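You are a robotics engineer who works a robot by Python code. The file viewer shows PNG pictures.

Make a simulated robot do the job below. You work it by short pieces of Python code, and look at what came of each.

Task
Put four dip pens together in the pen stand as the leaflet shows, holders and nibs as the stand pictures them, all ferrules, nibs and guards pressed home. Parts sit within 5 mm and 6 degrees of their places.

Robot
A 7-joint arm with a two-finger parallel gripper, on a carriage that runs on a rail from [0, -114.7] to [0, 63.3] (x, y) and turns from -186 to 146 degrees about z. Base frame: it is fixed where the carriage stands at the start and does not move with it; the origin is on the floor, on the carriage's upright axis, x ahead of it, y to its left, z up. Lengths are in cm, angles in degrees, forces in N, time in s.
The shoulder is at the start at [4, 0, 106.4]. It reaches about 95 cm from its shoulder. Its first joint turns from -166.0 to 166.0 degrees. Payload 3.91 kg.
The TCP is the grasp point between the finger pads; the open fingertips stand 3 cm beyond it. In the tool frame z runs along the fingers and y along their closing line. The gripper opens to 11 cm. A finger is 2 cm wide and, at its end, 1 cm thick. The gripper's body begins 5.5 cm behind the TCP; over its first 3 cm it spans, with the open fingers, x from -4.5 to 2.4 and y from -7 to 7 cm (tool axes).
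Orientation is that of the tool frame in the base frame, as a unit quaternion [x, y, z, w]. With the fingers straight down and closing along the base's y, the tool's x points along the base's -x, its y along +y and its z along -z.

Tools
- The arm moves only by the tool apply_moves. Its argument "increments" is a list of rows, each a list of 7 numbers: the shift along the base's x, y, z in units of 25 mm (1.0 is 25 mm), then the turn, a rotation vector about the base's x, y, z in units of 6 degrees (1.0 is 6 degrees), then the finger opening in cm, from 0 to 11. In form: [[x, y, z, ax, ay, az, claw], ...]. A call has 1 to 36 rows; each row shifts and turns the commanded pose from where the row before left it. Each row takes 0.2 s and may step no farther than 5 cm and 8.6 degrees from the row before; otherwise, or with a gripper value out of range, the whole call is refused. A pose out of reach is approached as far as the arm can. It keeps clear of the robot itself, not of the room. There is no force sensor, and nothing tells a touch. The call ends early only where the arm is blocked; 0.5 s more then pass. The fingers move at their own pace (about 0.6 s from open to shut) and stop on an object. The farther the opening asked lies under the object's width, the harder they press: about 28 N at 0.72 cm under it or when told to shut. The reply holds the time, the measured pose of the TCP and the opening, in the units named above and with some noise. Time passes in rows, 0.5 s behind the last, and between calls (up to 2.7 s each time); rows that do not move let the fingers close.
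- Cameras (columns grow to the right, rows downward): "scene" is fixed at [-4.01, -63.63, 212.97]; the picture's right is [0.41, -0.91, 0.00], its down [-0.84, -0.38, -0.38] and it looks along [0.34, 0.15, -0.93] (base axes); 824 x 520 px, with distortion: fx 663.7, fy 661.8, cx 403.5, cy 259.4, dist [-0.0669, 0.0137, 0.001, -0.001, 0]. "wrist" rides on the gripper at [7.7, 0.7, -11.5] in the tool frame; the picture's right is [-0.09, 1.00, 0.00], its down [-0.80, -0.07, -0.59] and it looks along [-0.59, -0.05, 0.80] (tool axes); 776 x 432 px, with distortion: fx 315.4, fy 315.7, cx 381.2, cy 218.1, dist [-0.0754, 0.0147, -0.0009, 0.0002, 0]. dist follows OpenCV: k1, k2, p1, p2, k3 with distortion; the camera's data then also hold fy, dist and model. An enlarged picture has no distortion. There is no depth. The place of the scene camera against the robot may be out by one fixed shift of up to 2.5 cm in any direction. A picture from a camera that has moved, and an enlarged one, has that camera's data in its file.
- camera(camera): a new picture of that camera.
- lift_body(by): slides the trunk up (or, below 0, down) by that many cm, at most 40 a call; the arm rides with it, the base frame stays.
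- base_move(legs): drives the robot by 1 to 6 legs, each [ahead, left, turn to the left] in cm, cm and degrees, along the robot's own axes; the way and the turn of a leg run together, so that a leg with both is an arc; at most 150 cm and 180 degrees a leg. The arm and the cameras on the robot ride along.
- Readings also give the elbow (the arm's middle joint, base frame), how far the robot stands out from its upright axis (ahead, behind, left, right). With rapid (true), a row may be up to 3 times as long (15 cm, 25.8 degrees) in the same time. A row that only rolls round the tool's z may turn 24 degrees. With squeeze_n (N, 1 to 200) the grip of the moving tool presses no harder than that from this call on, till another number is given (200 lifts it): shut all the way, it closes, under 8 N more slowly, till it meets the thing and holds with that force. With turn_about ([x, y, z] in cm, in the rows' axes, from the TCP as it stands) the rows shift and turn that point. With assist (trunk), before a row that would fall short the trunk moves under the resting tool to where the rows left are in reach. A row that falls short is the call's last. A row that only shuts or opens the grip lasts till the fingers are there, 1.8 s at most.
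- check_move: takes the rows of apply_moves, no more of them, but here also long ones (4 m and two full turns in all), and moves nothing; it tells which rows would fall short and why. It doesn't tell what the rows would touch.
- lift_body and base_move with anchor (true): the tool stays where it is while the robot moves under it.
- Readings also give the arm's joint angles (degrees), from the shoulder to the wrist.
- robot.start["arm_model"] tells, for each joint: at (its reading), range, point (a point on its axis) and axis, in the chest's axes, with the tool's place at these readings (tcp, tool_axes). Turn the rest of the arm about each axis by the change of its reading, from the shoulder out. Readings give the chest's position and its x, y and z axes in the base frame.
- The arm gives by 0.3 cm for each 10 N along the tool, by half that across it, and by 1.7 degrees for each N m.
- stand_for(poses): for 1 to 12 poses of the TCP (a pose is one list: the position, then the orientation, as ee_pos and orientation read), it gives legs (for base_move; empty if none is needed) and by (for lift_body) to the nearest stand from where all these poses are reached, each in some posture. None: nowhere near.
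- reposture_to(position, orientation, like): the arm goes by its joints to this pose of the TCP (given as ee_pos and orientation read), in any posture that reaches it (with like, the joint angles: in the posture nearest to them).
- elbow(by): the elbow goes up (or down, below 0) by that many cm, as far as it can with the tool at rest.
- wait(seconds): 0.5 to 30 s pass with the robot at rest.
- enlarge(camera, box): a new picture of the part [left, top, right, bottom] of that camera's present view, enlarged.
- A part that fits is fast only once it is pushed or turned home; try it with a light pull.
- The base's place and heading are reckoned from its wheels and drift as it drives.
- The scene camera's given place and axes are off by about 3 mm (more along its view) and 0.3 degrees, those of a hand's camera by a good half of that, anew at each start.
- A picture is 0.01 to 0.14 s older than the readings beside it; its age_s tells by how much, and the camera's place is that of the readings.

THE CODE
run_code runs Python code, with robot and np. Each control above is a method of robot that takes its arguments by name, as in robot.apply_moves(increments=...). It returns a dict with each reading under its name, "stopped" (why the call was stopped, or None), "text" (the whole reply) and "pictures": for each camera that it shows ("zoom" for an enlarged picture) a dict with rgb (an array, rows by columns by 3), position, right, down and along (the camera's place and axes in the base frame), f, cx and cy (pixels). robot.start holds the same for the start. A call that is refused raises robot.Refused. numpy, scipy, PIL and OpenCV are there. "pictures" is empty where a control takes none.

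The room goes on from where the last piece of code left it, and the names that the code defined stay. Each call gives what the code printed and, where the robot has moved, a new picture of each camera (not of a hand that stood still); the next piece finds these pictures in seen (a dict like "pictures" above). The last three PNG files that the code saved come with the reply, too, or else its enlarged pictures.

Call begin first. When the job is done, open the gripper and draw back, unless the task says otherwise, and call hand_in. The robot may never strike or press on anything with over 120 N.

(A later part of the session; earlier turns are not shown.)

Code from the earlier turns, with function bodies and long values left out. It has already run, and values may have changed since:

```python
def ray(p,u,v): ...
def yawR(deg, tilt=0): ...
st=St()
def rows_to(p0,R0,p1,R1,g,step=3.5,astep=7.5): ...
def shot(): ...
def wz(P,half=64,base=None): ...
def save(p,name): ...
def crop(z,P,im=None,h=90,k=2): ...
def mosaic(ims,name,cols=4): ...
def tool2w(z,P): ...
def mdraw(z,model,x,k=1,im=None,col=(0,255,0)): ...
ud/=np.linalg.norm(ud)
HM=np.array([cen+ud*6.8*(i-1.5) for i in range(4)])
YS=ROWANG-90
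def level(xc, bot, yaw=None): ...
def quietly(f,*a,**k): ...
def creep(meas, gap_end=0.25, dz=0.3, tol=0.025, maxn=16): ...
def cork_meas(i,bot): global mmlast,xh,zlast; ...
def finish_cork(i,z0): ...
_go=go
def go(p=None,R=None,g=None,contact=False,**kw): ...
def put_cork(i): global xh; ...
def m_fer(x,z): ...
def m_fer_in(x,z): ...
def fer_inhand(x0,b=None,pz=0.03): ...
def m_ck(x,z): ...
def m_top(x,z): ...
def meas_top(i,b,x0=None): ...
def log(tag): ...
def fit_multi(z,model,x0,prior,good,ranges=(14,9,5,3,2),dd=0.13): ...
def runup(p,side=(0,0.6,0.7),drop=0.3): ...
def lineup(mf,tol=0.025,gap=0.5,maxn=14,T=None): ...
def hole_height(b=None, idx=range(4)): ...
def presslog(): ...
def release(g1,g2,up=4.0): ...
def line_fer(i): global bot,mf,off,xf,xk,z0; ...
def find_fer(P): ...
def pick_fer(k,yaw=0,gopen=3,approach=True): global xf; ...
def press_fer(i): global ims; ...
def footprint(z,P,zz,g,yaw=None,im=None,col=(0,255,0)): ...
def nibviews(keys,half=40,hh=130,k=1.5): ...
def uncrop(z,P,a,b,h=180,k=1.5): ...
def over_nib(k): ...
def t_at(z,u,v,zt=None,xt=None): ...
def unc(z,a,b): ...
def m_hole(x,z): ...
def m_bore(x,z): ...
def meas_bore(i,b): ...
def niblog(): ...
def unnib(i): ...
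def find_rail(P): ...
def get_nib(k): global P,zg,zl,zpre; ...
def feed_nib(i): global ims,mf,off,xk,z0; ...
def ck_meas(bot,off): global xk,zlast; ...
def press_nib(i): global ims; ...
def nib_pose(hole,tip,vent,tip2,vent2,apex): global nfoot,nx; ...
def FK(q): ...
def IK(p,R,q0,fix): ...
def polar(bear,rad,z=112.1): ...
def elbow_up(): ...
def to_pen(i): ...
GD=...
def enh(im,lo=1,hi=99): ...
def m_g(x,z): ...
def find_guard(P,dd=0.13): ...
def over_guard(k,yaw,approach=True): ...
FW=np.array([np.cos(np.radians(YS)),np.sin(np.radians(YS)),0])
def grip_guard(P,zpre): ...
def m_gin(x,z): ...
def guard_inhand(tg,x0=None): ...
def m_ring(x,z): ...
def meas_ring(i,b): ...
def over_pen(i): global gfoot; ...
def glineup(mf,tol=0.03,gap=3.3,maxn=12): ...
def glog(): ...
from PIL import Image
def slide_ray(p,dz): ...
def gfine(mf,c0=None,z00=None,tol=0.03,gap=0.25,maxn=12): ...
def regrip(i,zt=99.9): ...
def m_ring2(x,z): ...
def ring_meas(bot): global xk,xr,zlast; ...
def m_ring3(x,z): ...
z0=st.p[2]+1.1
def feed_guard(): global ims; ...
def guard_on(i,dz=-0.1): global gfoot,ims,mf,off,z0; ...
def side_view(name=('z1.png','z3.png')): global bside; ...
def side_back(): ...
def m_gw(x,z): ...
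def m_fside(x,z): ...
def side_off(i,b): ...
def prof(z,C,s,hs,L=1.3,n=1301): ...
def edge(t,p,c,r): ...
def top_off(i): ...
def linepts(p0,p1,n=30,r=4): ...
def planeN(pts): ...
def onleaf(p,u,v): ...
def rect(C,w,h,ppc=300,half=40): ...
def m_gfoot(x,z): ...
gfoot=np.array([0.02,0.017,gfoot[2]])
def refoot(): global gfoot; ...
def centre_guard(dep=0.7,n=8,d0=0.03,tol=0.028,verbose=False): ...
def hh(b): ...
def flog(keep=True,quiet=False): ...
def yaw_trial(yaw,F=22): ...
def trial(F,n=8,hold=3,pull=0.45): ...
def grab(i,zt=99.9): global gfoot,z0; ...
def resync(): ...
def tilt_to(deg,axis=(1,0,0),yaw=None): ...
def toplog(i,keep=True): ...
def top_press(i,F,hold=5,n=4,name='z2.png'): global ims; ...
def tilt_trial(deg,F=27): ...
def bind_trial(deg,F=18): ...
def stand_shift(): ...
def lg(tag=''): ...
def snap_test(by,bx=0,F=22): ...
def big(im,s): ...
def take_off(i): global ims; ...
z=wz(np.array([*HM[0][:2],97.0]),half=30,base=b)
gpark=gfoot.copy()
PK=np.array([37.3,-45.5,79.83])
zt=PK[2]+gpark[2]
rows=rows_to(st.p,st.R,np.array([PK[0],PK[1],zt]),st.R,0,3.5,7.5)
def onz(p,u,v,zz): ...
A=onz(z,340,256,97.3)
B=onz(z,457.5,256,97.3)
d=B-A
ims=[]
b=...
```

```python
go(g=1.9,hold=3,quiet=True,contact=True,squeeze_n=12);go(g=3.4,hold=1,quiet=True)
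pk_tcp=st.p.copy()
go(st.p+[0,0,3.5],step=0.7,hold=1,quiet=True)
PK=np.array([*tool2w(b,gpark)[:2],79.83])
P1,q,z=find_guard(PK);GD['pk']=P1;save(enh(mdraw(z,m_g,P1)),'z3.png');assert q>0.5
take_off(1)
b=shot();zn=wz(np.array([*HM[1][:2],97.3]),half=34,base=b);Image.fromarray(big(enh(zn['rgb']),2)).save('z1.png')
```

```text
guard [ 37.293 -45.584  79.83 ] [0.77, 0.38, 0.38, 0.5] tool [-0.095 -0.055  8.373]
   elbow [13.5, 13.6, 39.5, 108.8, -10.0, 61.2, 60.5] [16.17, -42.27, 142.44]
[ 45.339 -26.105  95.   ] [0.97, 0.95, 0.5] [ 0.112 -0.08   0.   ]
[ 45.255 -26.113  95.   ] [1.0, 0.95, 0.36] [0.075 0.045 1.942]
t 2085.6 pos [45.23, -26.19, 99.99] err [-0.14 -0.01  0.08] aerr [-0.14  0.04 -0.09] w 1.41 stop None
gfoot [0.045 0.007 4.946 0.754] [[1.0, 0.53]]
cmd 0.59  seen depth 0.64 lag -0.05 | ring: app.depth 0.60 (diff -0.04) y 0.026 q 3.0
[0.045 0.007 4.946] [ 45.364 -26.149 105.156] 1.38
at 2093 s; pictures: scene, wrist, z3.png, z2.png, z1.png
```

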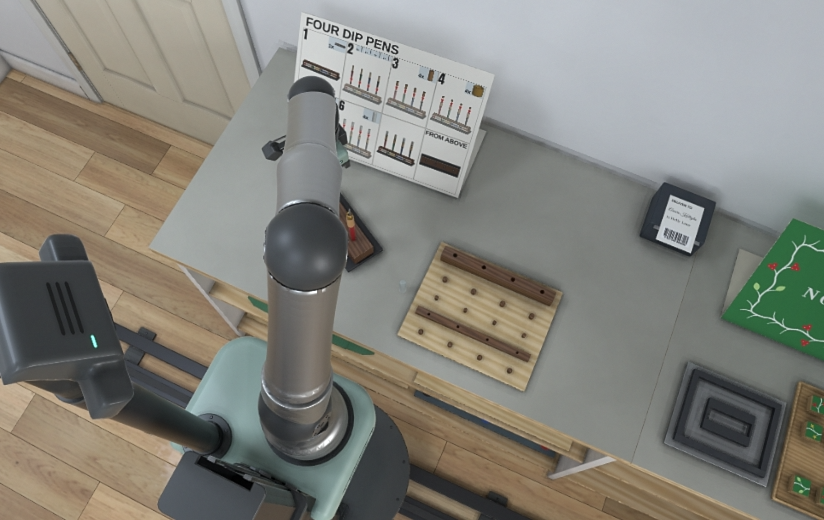

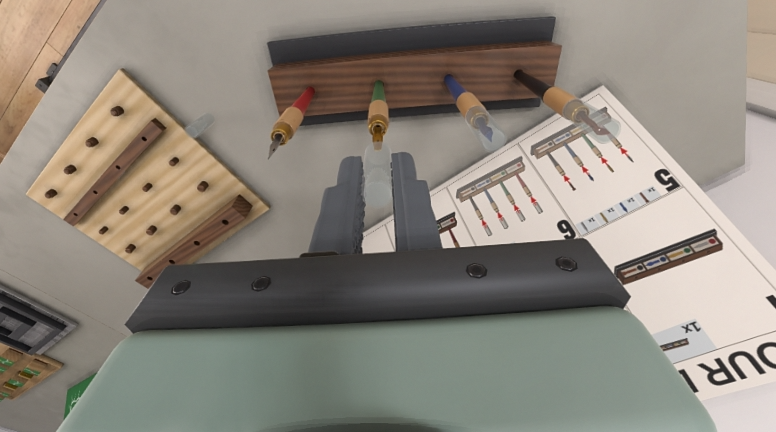

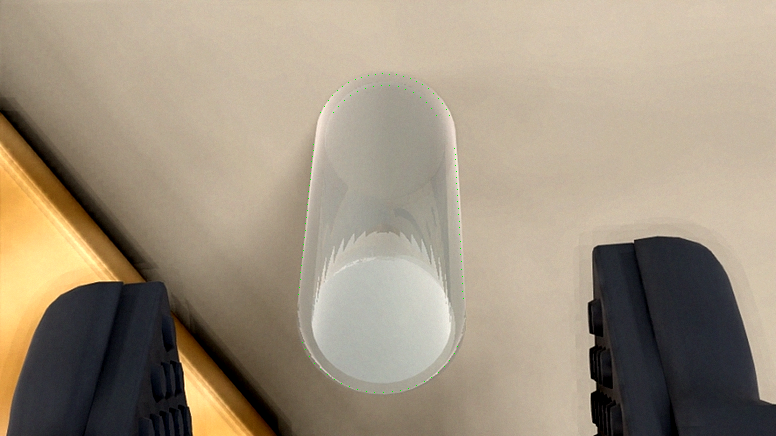

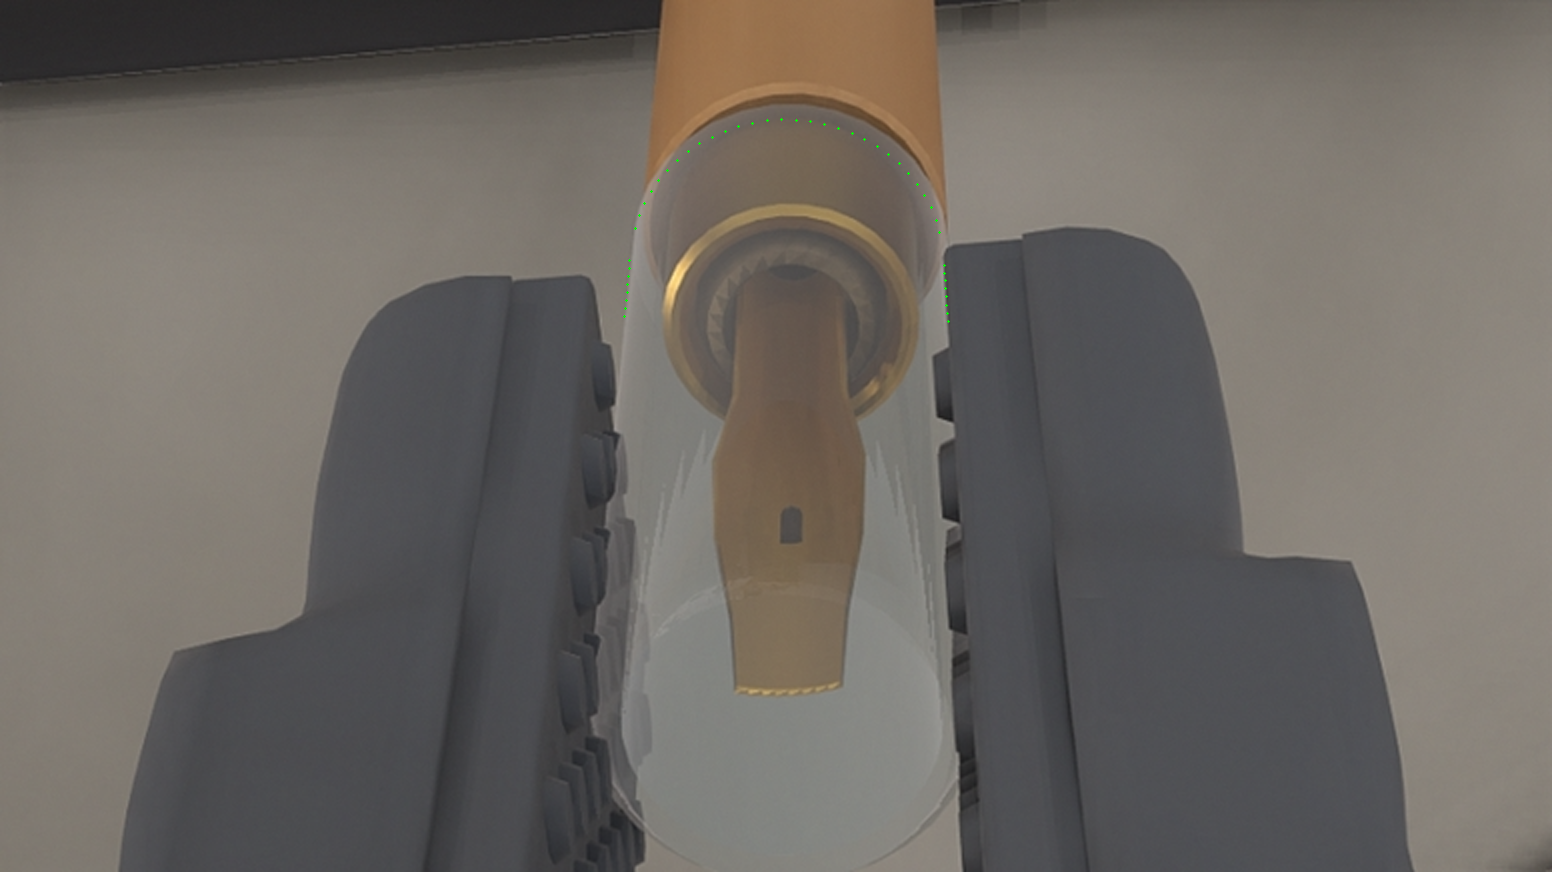

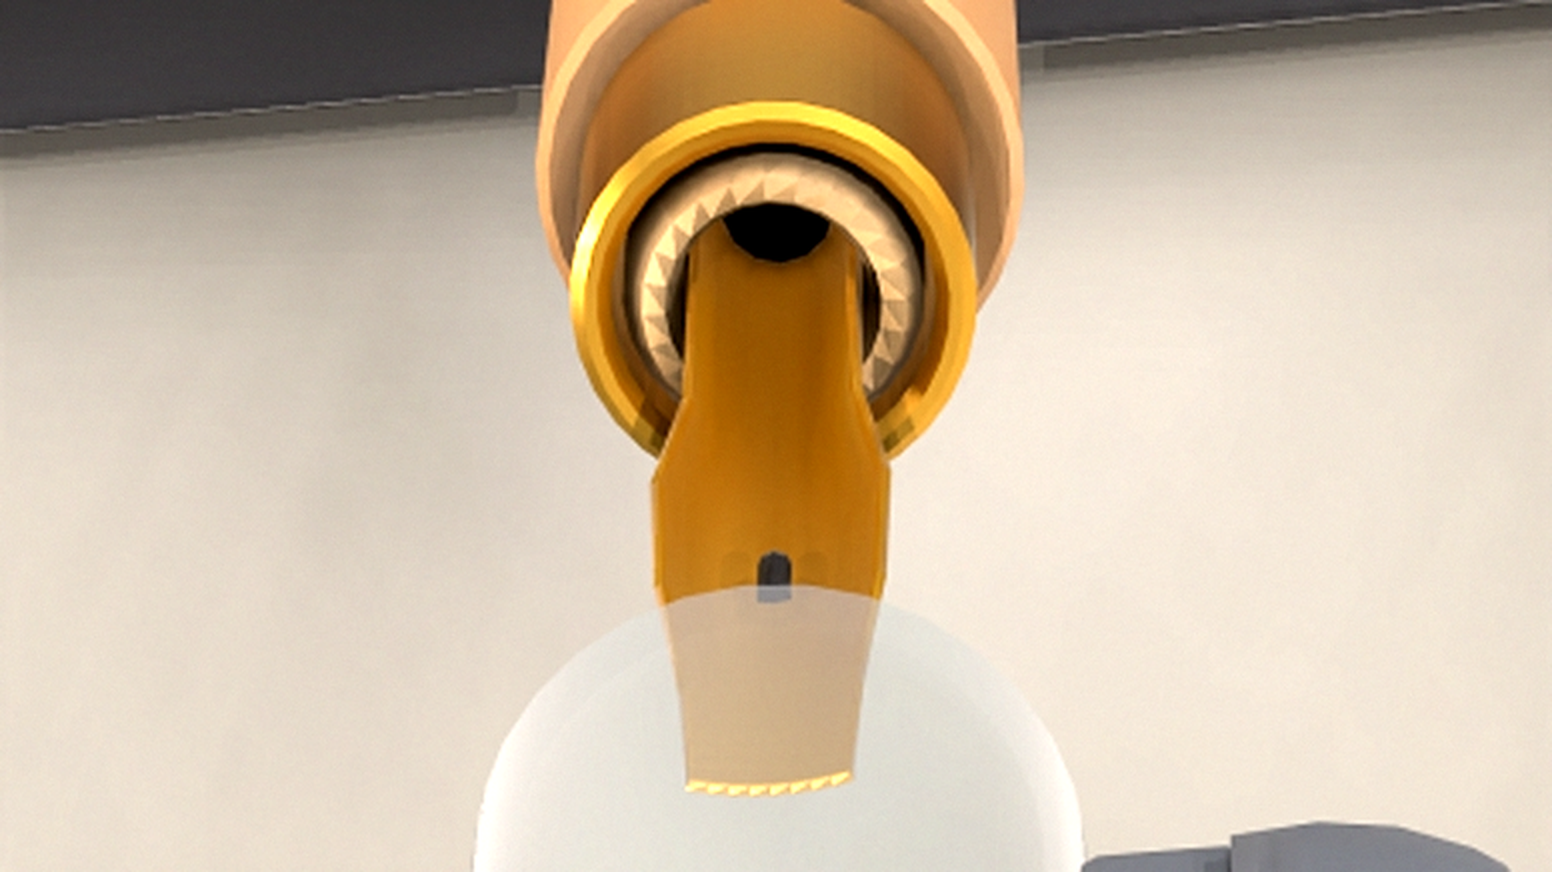

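```python
def yawerr(z,a,b,zz,s=2):
    A=onz(z,a[0]/s,a[1]/s,zz);B=onz(z,b[0]/s,b[1]/s,zz);d=B-A
    e=np.degrees(np.arctan2(d[1],d[0])-np.arctan2(ud[1],ud[0]));print('width %.2f yaw err %.1f'%(np.linalg.norm(d),e));return e
yawerr(zn,(652,482),(890,468),97.2);yawerr(zn,(686,790),(852,779),98.9)
go([st.p[0],st.p[1],108],quiet=True)
Q=(HM[0]+HM[1])/2-8.0*FW
go([Q[0],Q[1],108],yawR(YS),quiet=True);elbow_up();go(hold=1)
xg,z=guard_inhand(np.array([-0.03,0.015,4.95]));save(enh(mdraw(z,m_gin,xg,2)),'z1.png')
over_pen(0);b=shot();xt,xk,z=meas_ring(0,b)
```

```text
width 0.67 yaw err -1.4
width 0.44 yaw err -0.9
   elbow [11.8, 0.9, 39.4, 121.4, -0.8, 58.0, 58.4] [7.5, -40.29, 144.35]
t 2096.3 pos [36.6, -24.99, 107.9] err [-0.06  0.01 -0.09] aerr [-0.18  0.16 -0.02] w 1.38 stop None
 guard in hand [ 0.117  0.029  4.95   0.001 -0.008  0.757  0.65   4.196] [[0.5, 1.0, 0.85, 0.96]]
   elbow [17.4, 4.6, 33.2, 117.5, -2.8, 58.4, 47.6] [10.62, -41.84, 143.9]
t 2099.2 pos [41.93, -32.08, 106.22] err [-0.01 -0.02  0.06] aerr [ 0.25 -0.28  0.07] w 1.38 stop None
 ring [ 41.815 -31.967  96.01 ] [[0.88, 1.0, 1.0, 0.8, 1.0]] cork [ 41.775 -31.939  95.   ] [1.0, 0.95, 1.0] off [ 0.04  -0.028  1.01 ]
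at 2099 s; pictures: scene, wrist, z1.png, z2.png
```

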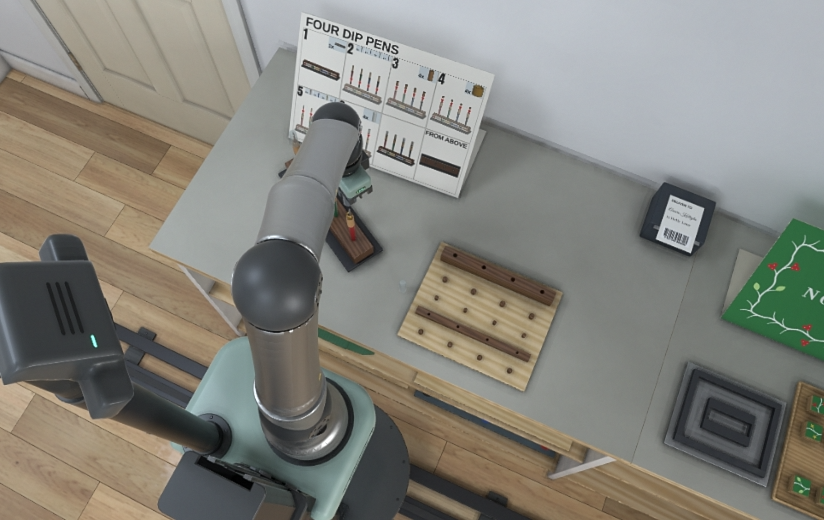

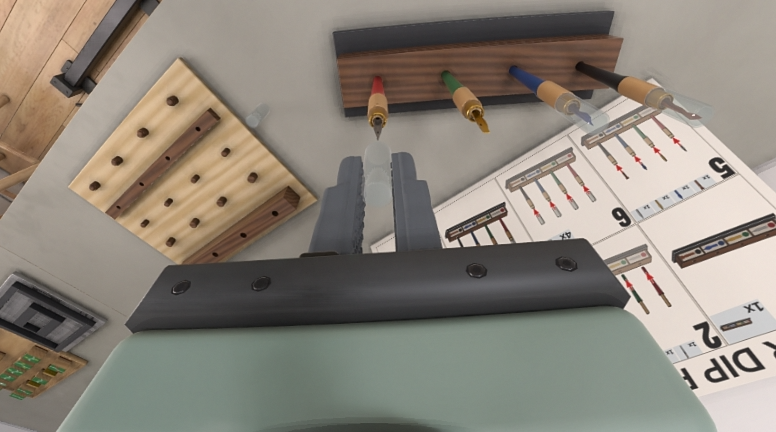

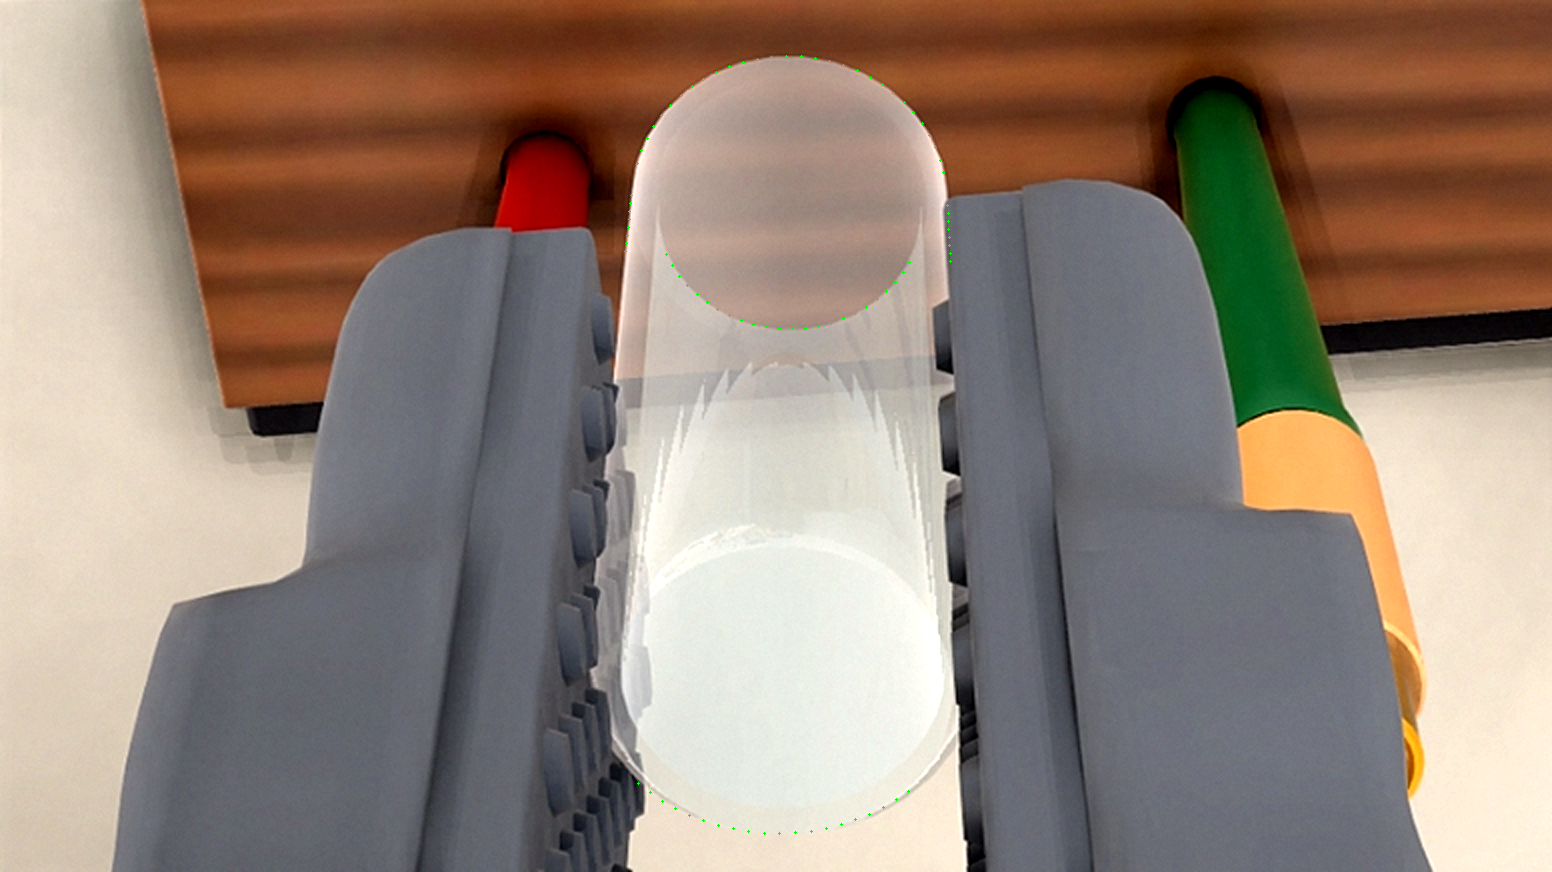

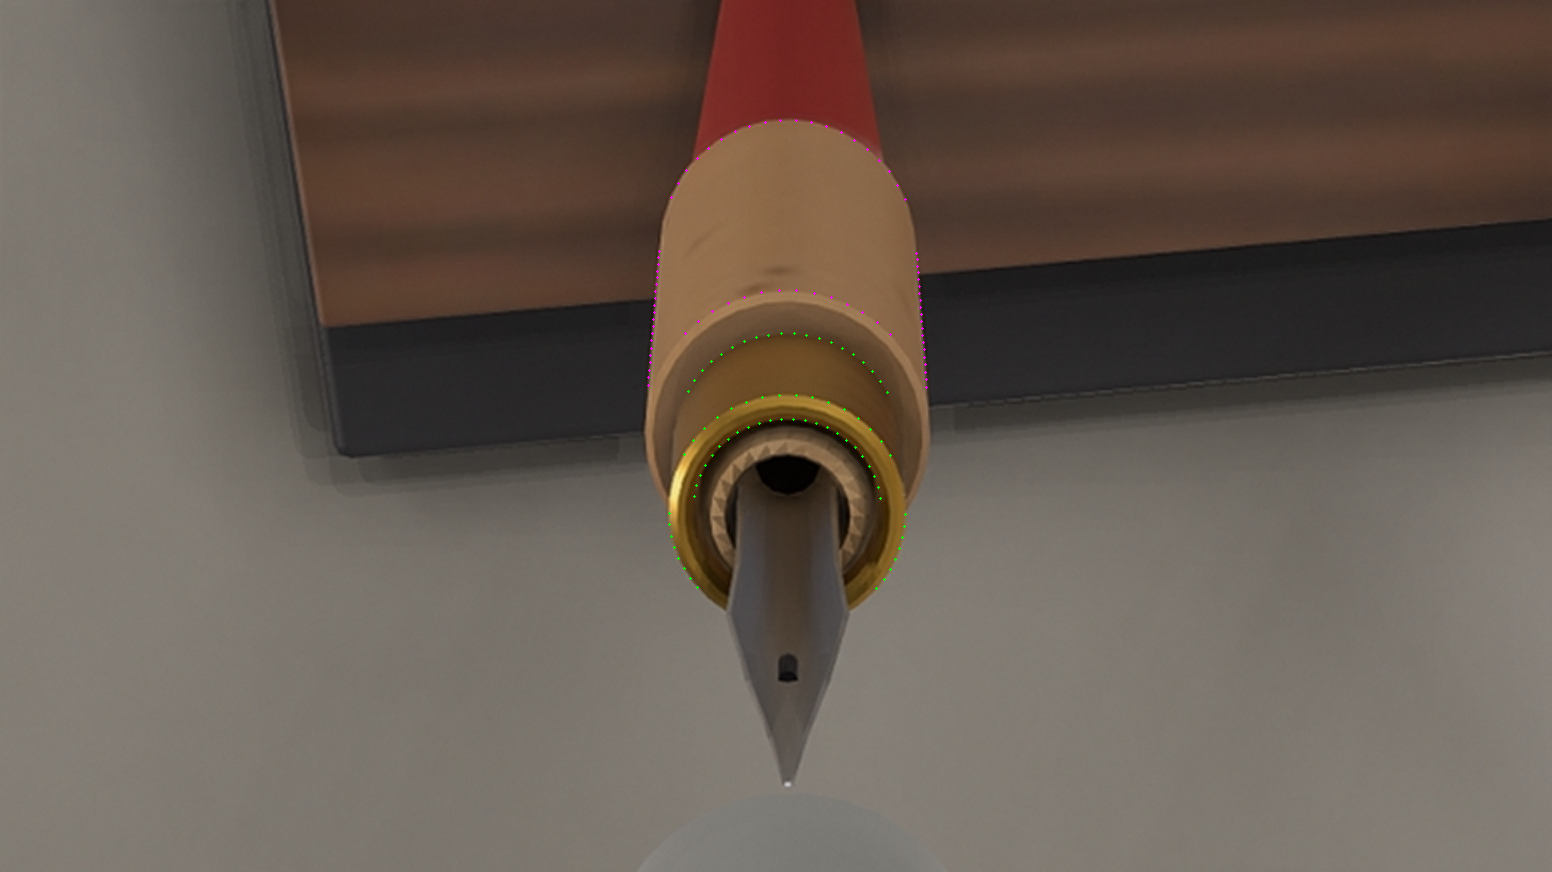

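```python
ok=guard_on(0,dz=0.0);print('fed',ok)
if ok:
    ims=[];resync();print(trial(22,n=4));mosaic(ims,'z2.png',2)
```

```text
try 0 [-0.029  0.006 -3.303]
2.0 [-0.03   0.032 -1.986]
1.0 [ 0.012 -0.005 -0.969]
0.2 [-0.018 -0.002 -0.279]
   [cork [-0.018 -0.004] ring [-0.016 -0.008] [1. 1. 1.] ]100.84923817409978 [ 41.889 -32.058 101.129]
cmd depth -0.28  meas lag 0.20  seen lag 0.13  w 1.38
cmd depth 0.20  meas lag 0.26  seen lag 0.17  w 1.38
cmd depth 0.55  meas lag 0.24  seen lag 0.14  w 1.38
fed True
lag -0.01 before x -0.016 y 0.017 q 2.9 | pulled dep 0.54 app 0.65 q 3.0 
False
at 2116 s; pictures: scene, wrist, z1.png, z2.png
```

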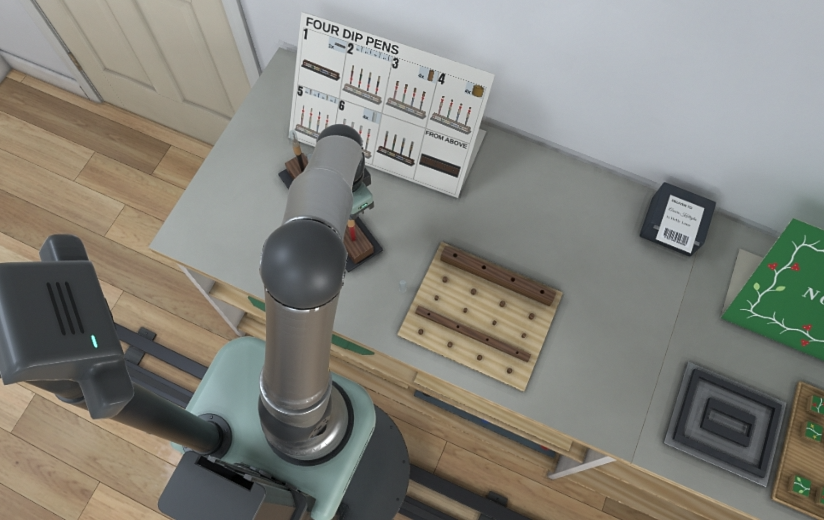

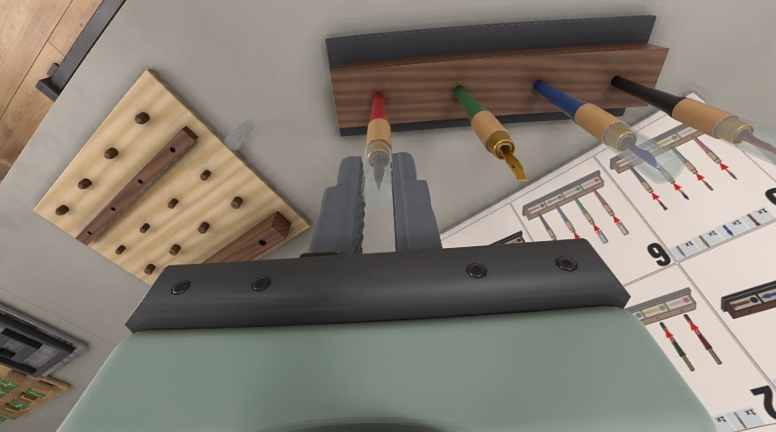

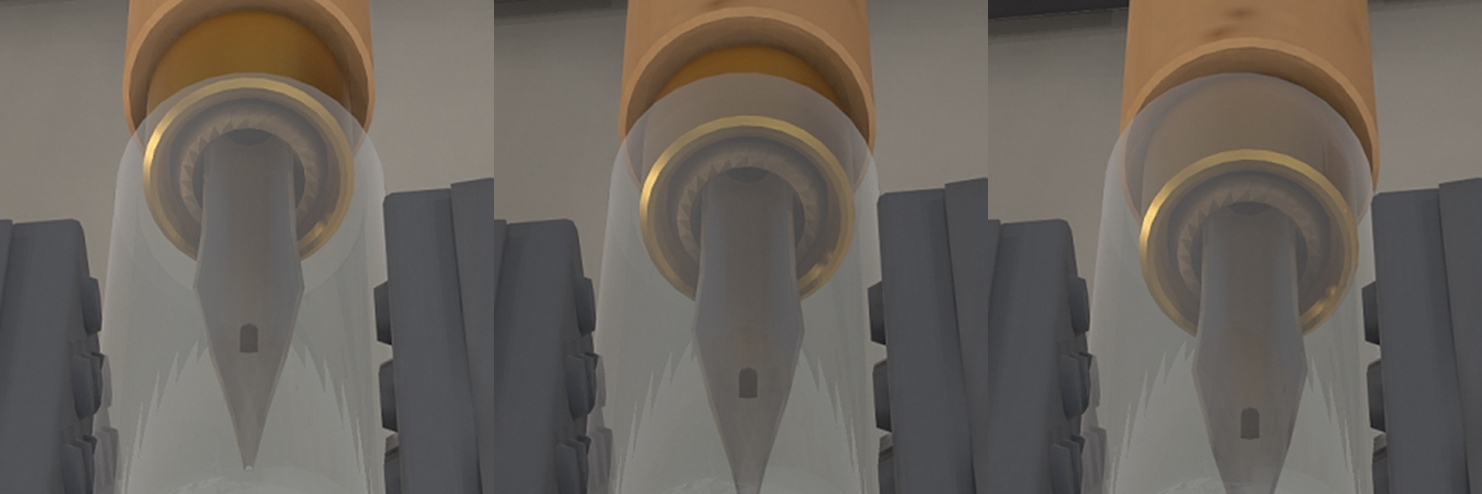

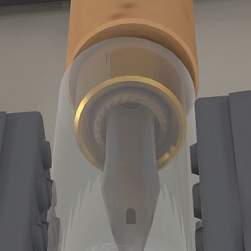

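```python
def twist_pen(deg,F=12):
    r0=centre_guard(dep=0.7,n=2);st.p=st.p+[0,0,r0['lag']-0.03]
    _go(R=yawR(YS-deg),astep=2.5,quiet=True)
    _go([st.p[0],st.p[1],z0-1.0-0.03*F],step=0.12,hold=2,quiet=True)
    _go(R=yawR(YS),astep=1.0,hold=2,quiet=True)
    _go([st.p[0],st.p[1],z0-0.55],step=0.12,hold=2,quiet=True);return lg()
def nibzoom(i,name='z1.png',half=36):
    global zn
    b=shot();zn=wz(np.array([*HM[i][:2],97.4]),half=half,base=b);Image.fromarray(big(enh(zn['rgb']),2)).save(name)
twist_pen(5.0);nibzoom(0)
```

```text
cmd 0.550 dep 0.532 lag 0.018 app 0.607 a-d 0.075 y -0.023 q 3.0
at 2125 s; pictures: scene, wrist, z1.png
```

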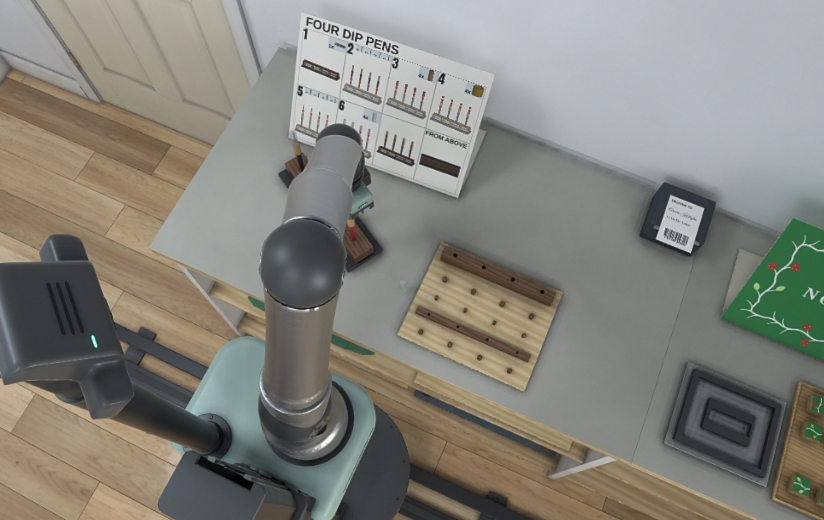

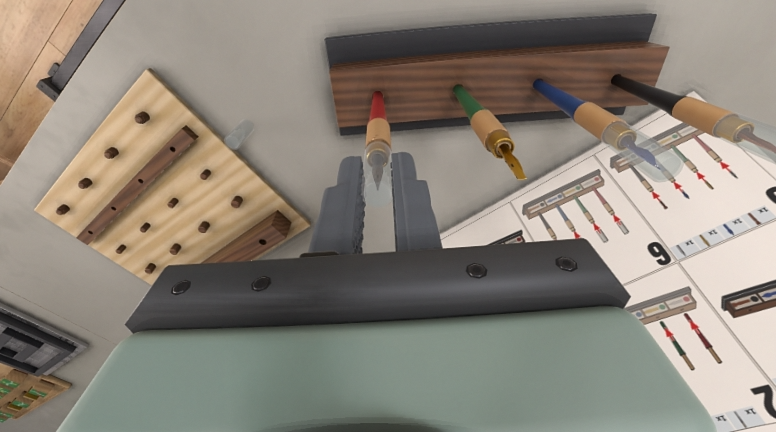

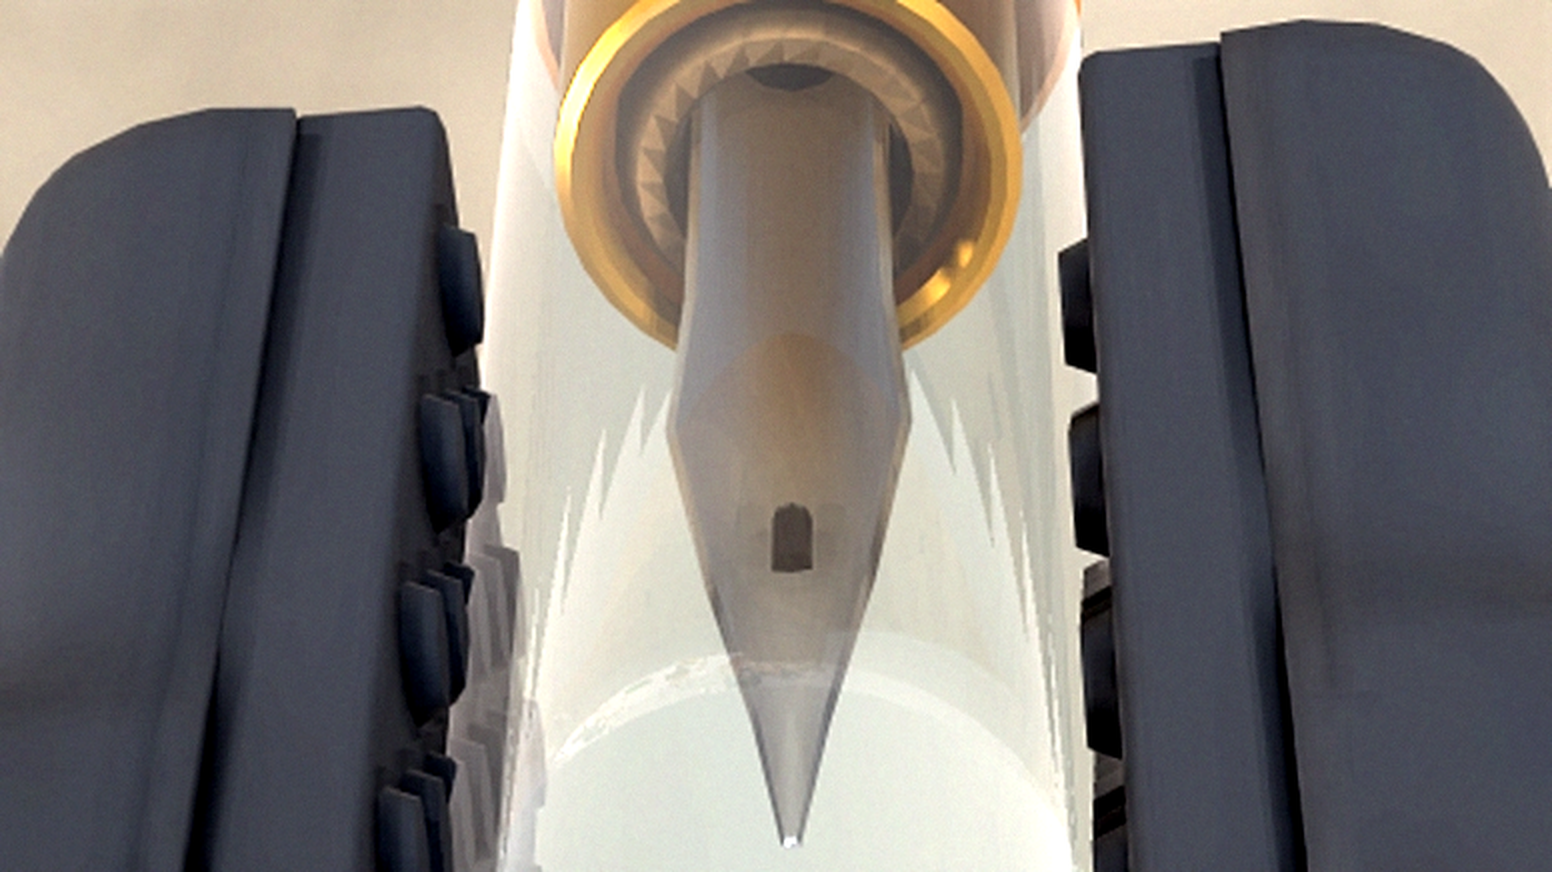

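```python
yawerr(zn,(667,430),(911,418),97.3)
def seat_release():
    r0=centre_guard(dep=0.7,n=2);st.p=st.p+[0,0,r0['lag']-0.03]
    _go([st.p[0],st.p[1],z0-1.12],step=0.12,hold=2,quiet=True);lg()
    release(2.2,3.4,4.5)
seat_release()
take_off(2)
nibzoom(2,'z3.png',34)
go([st.p[0],st.p[1],108],quiet=True)
go([Q[0],Q[1],108],yawR(YS),quiet=True);elbow_up();go(hold=1)
xg,z=guard_inhand(np.array([gfoot[0],0.015,gfoot[2]]));save(enh(mdraw(z,m_gin,xg,2)),'z1.png')
over_pen(1);b=shot();xt,xk,z=meas_ring(1,b)
```

```text
width 0.59 yaw err -2.0
 cmd 1.120 dep 0.921 lag 0.199 app 1.072 a-d 0.150 y 0.038 q 2.8
   elbow [-5.8, 19.9, 25.1, 98.2, -9.3, 63.7, 63.6] [19.73, -38.65, 140.72]
[ 48.747 -20.202  95.   ] [1.0, 1.0, 0.93] [0.016 0.009 0.   ]
[ 48.698 -20.246  95.   ] [1.0, 1.0, 1.0] [0.01  0.014 1.9  ]
t 2143.3 pos [48.65, -20.27, 99.9] err [-0.08 -0.03  0.  ] aerr [-0.   -0.15  0.22] w 1.45 stop None
gfoot [-0.059  0.013  4.949  0.761] [[0.5, 1.0]]
cmd 0.61  seen depth 0.56 lag 0.05 | ring: app.depth 0.60 (diff 0.05) y -0.040 q 3.0
[-0.059  0.013  4.949] [ 48.73  -20.238 105.159] 1.41
   elbow [-3.2, 0.5, 24.2, 121.4, -0.3, 58.0, 57.7] [7.92, -39.82, 144.26]
t 2152.3 pos [36.76, -24.95, 108.15] err [0.08 0.05 0.13] aerr [-0.06 -0.21  0.32] w 1.41 stop None
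 guard in hand [-0.055  0.017  4.949  0.001 -0.003  0.759  0.649  4.194] [[1.0, 1.0, 0.6, 0.96]]
   elbow [-1.7, 11.7, 21.5, 108.6, -4.8, 60.7, 55.7] [14.99, -40.12, 143.27]
t 2155.5 pos [45.32, -26.09, 106.13] err [ 0.08  0.   -0.03] aerr [ 0.12  0.07 -0.25] w 1.41 stop None
 ring [ 45.318 -26.082  96.01 ] [[0.92, 1.0, 0.88, 0.85, 1.0]] cork [ 45.327 -26.072  95.   ] [1.0, 0.95, 1.0] off [-0.009 -0.01   1.01 ]
at 2156 s; pictures: scene, wrist, z3.png, z1.png, z2.png
```

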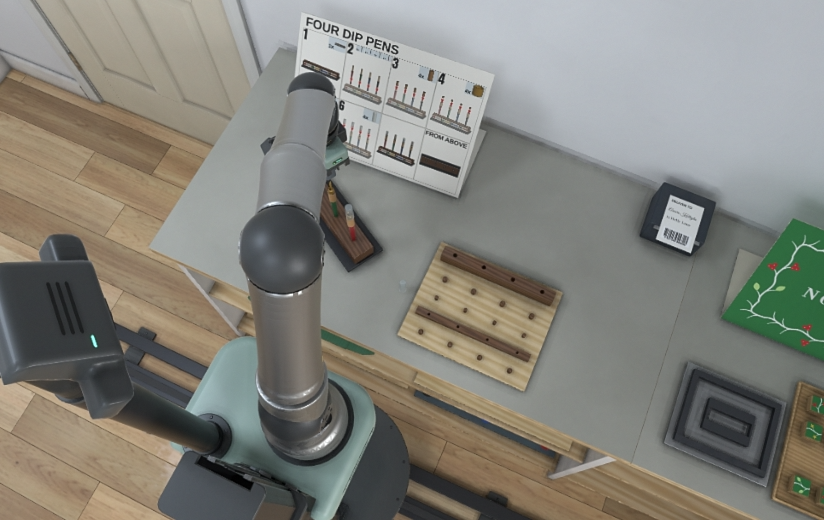

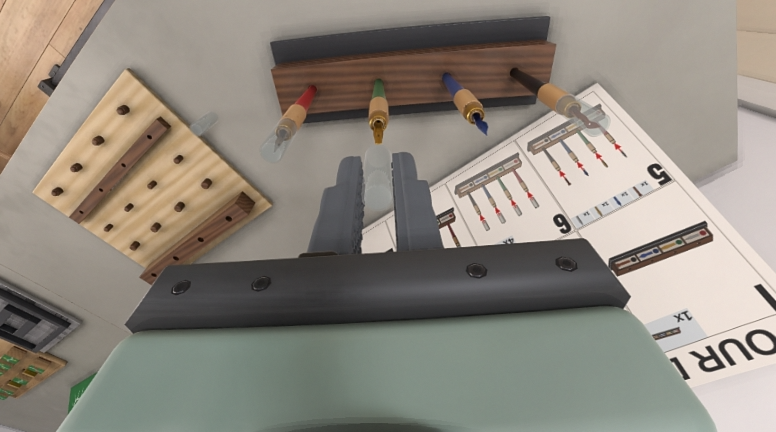

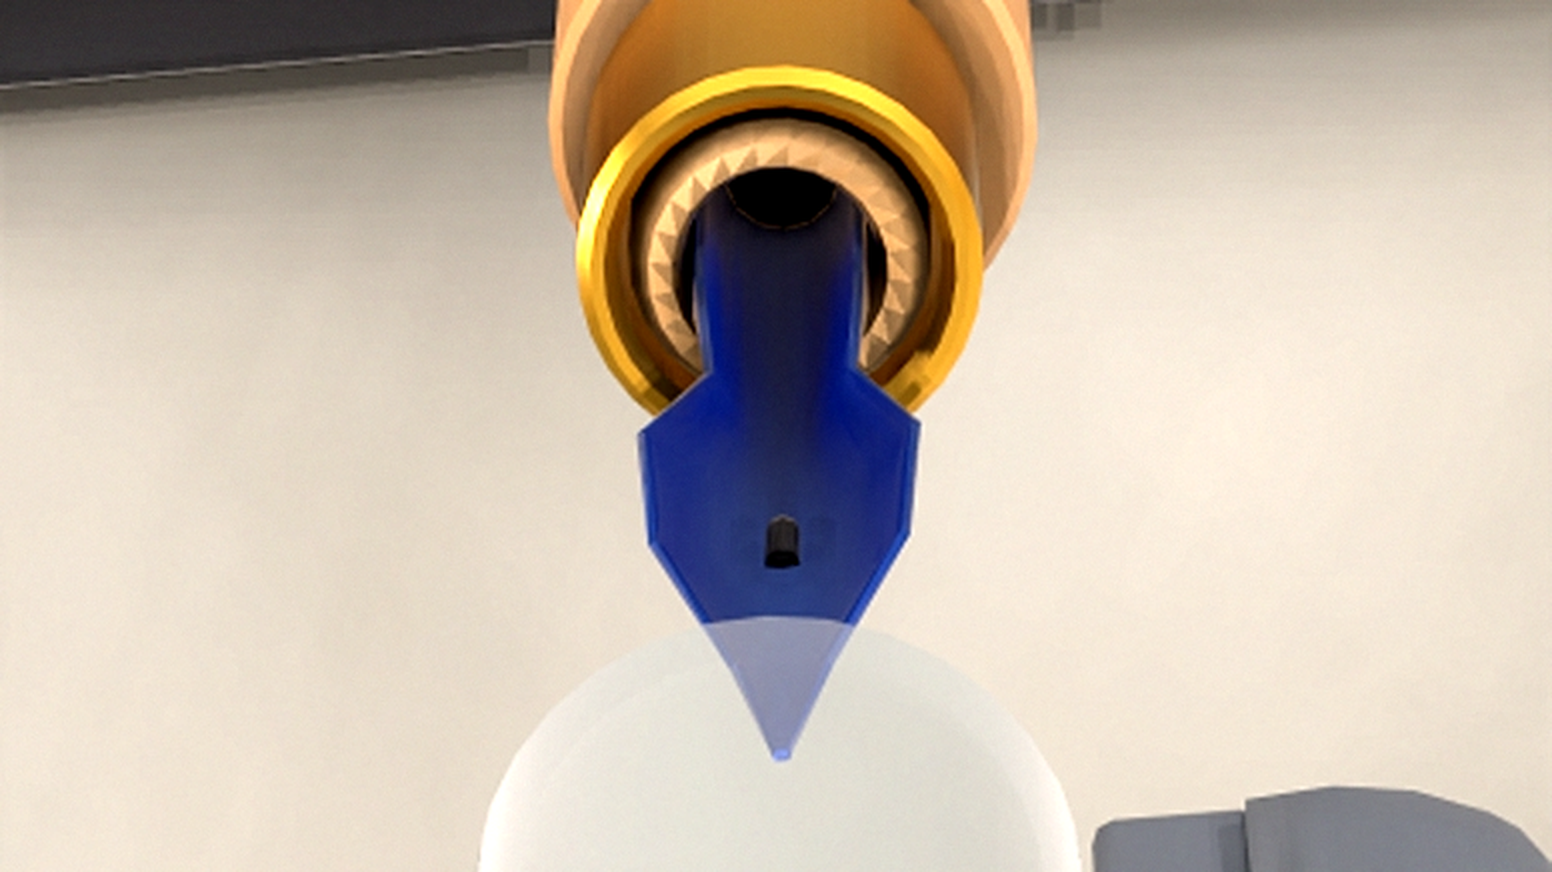

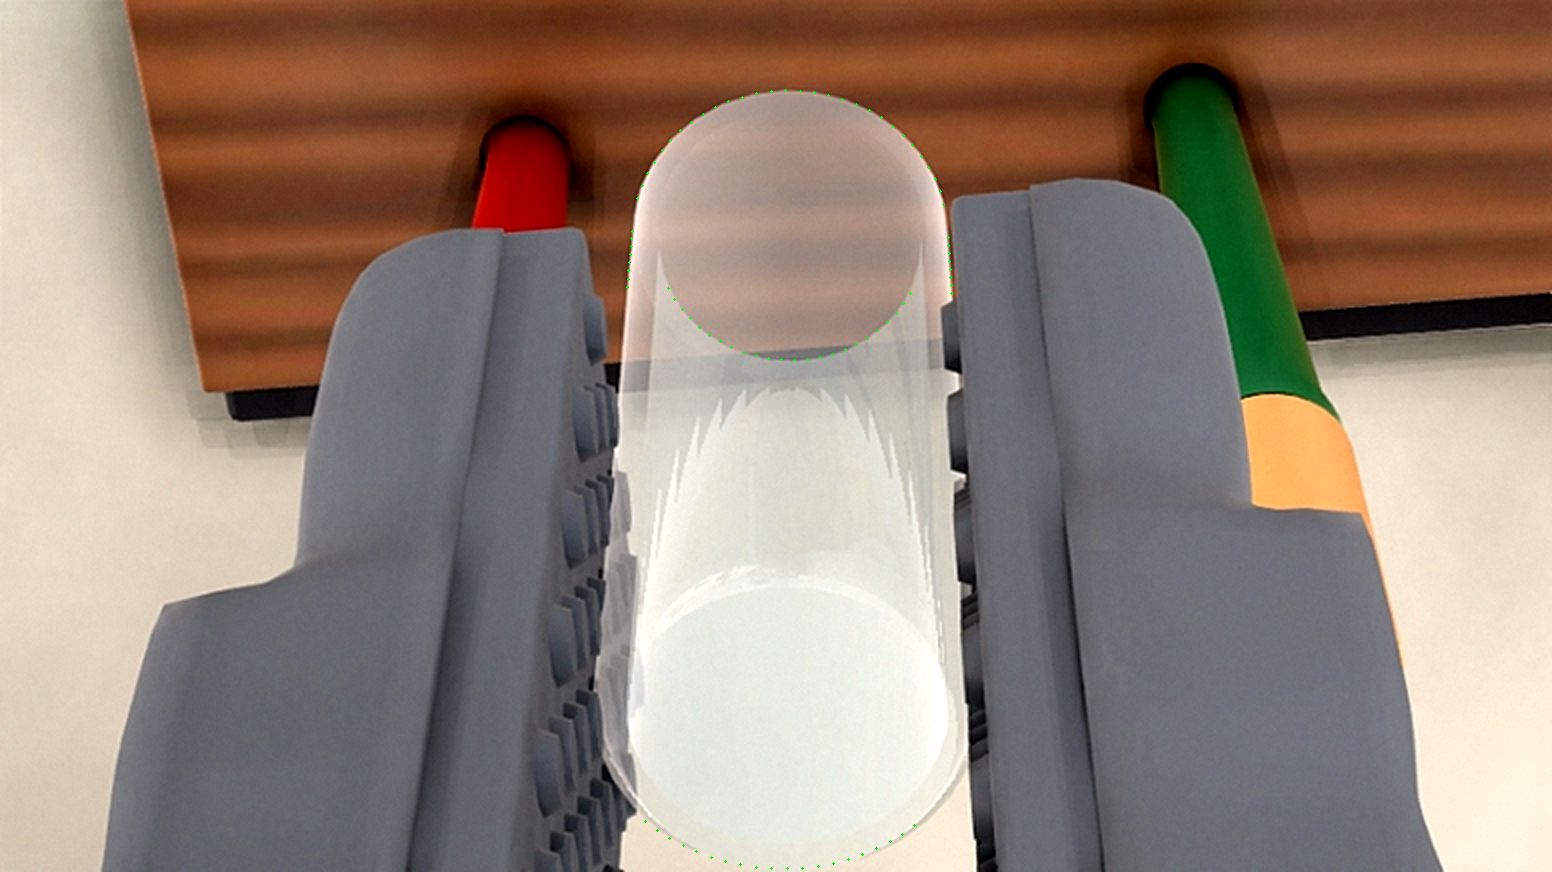

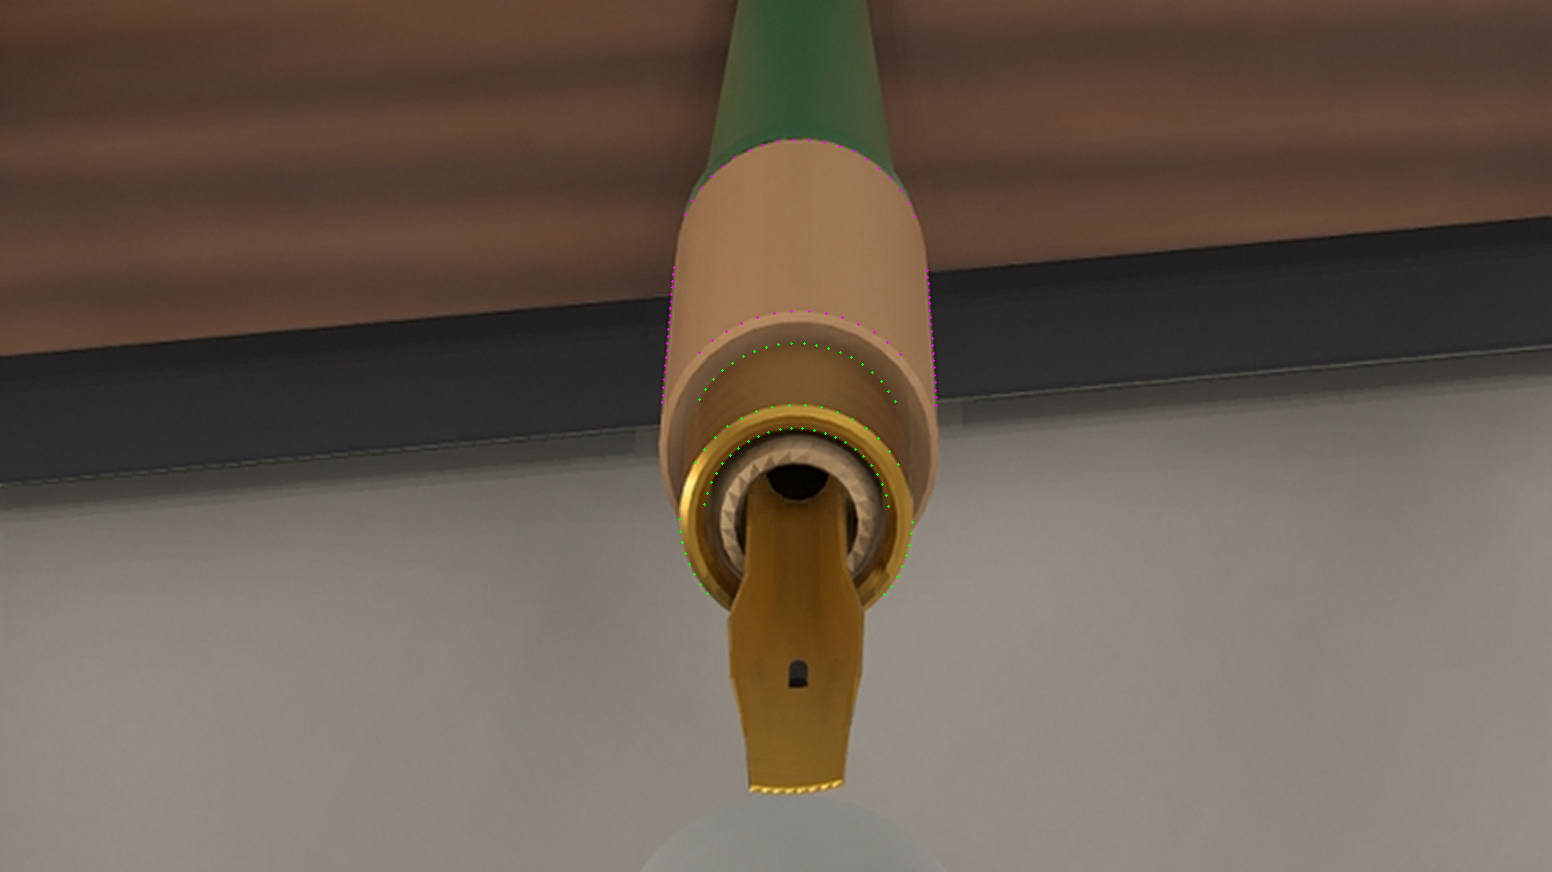

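```python
yawerr(zn,(639,433),(921,423),97.1);yawerr(zn,(648,545),(910,537),97.8)
ok=guard_on(1,dz=0.0);print('fed',ok)
if ok:
    ims=[];resync();print(trial(22,n=4));mosaic(ims,'z2.png',2)
```

```text
width 0.80 yaw err -2.6
width 0.73 yaw err -2.9
  try 0 [ 0.035 -0.09  -3.301]
  try 1 [ 0.027  0.013 -3.285]
2.0 [ 0.014  0.093 -2.014]
1.0 [-0.078  0.091 -1.042]
0.2 [-0.05   0.035 -0.225]
   [cork [-0.049  0.036] ring [-0.047  0.036] [1.   1.   0.92] ]   [cork [-0.046  0.018] ring [-0.046  0.018] [0.9 1.  1. ] ]  try 0 [-0.046  0.018 -0.252]
   [cork [-0.037  0.009] ring [-0.032  0.006] [1. 1. 1.] ]  try 1 [-0.032  0.006 -0.219]
   [cork [0.068 0.02 ] ring [0.076 0.015] [1. 1. 1.] ]  try 2 [ 0.076  0.015 -0.166]
   [cork [-0.01   0.023] ring [-0.005  0.021] [1. 1. 1.] ]  try 3 [-0.005  0.021 -0.093]
   [cork [0.017 0.039] ring [0.028 0.032] [1.   1.   0.92] ]  try 4 [ 0.028  0.032 -0.174]
   [cork [ 0.033 -0.022] ring [ 0.044 -0.028] [1. 1. 1.] ]  try 5 [ 0.044 -0.028 -0.149]
   [cork [0.035 0.039] ring [0.043 0.034] [1.   1.   0.92] ]  try 6 [ 0.043  0.034 -0.113]
   [cork [-0.083 -0.009] ring [-0.078 -0.014] [1.   1.   0.92] ]  try 7 [-0.078 -0.014 -0.124]
   [cork [0.035 0.019] ring [0.041 0.015] [1.   1.   0.92] ]  try 8 [ 0.041  0.015 -0.107]
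   [cork [0.031 0.049] ring [0.044 0.038] [1.   1.   0.92] ]  try 9 [ 0.044  0.038 -0.211]
   [cork [-0.025  0.023] ring [-0.013  0.013] [1.   1.   0.92] ]  try 10 [-0.013  0.013 -0.166]
101.03029813379524 [ 45.238 -26.092 101.218]
cmd depth -0.19  meas lag -0.17  seen lag -0.15  w 1.41
cmd depth 0.20  meas lag 0.18  seen lag 0.21  w 1.41
fed False
at 2197 s; pictures: scene, wrist, z1.png
```

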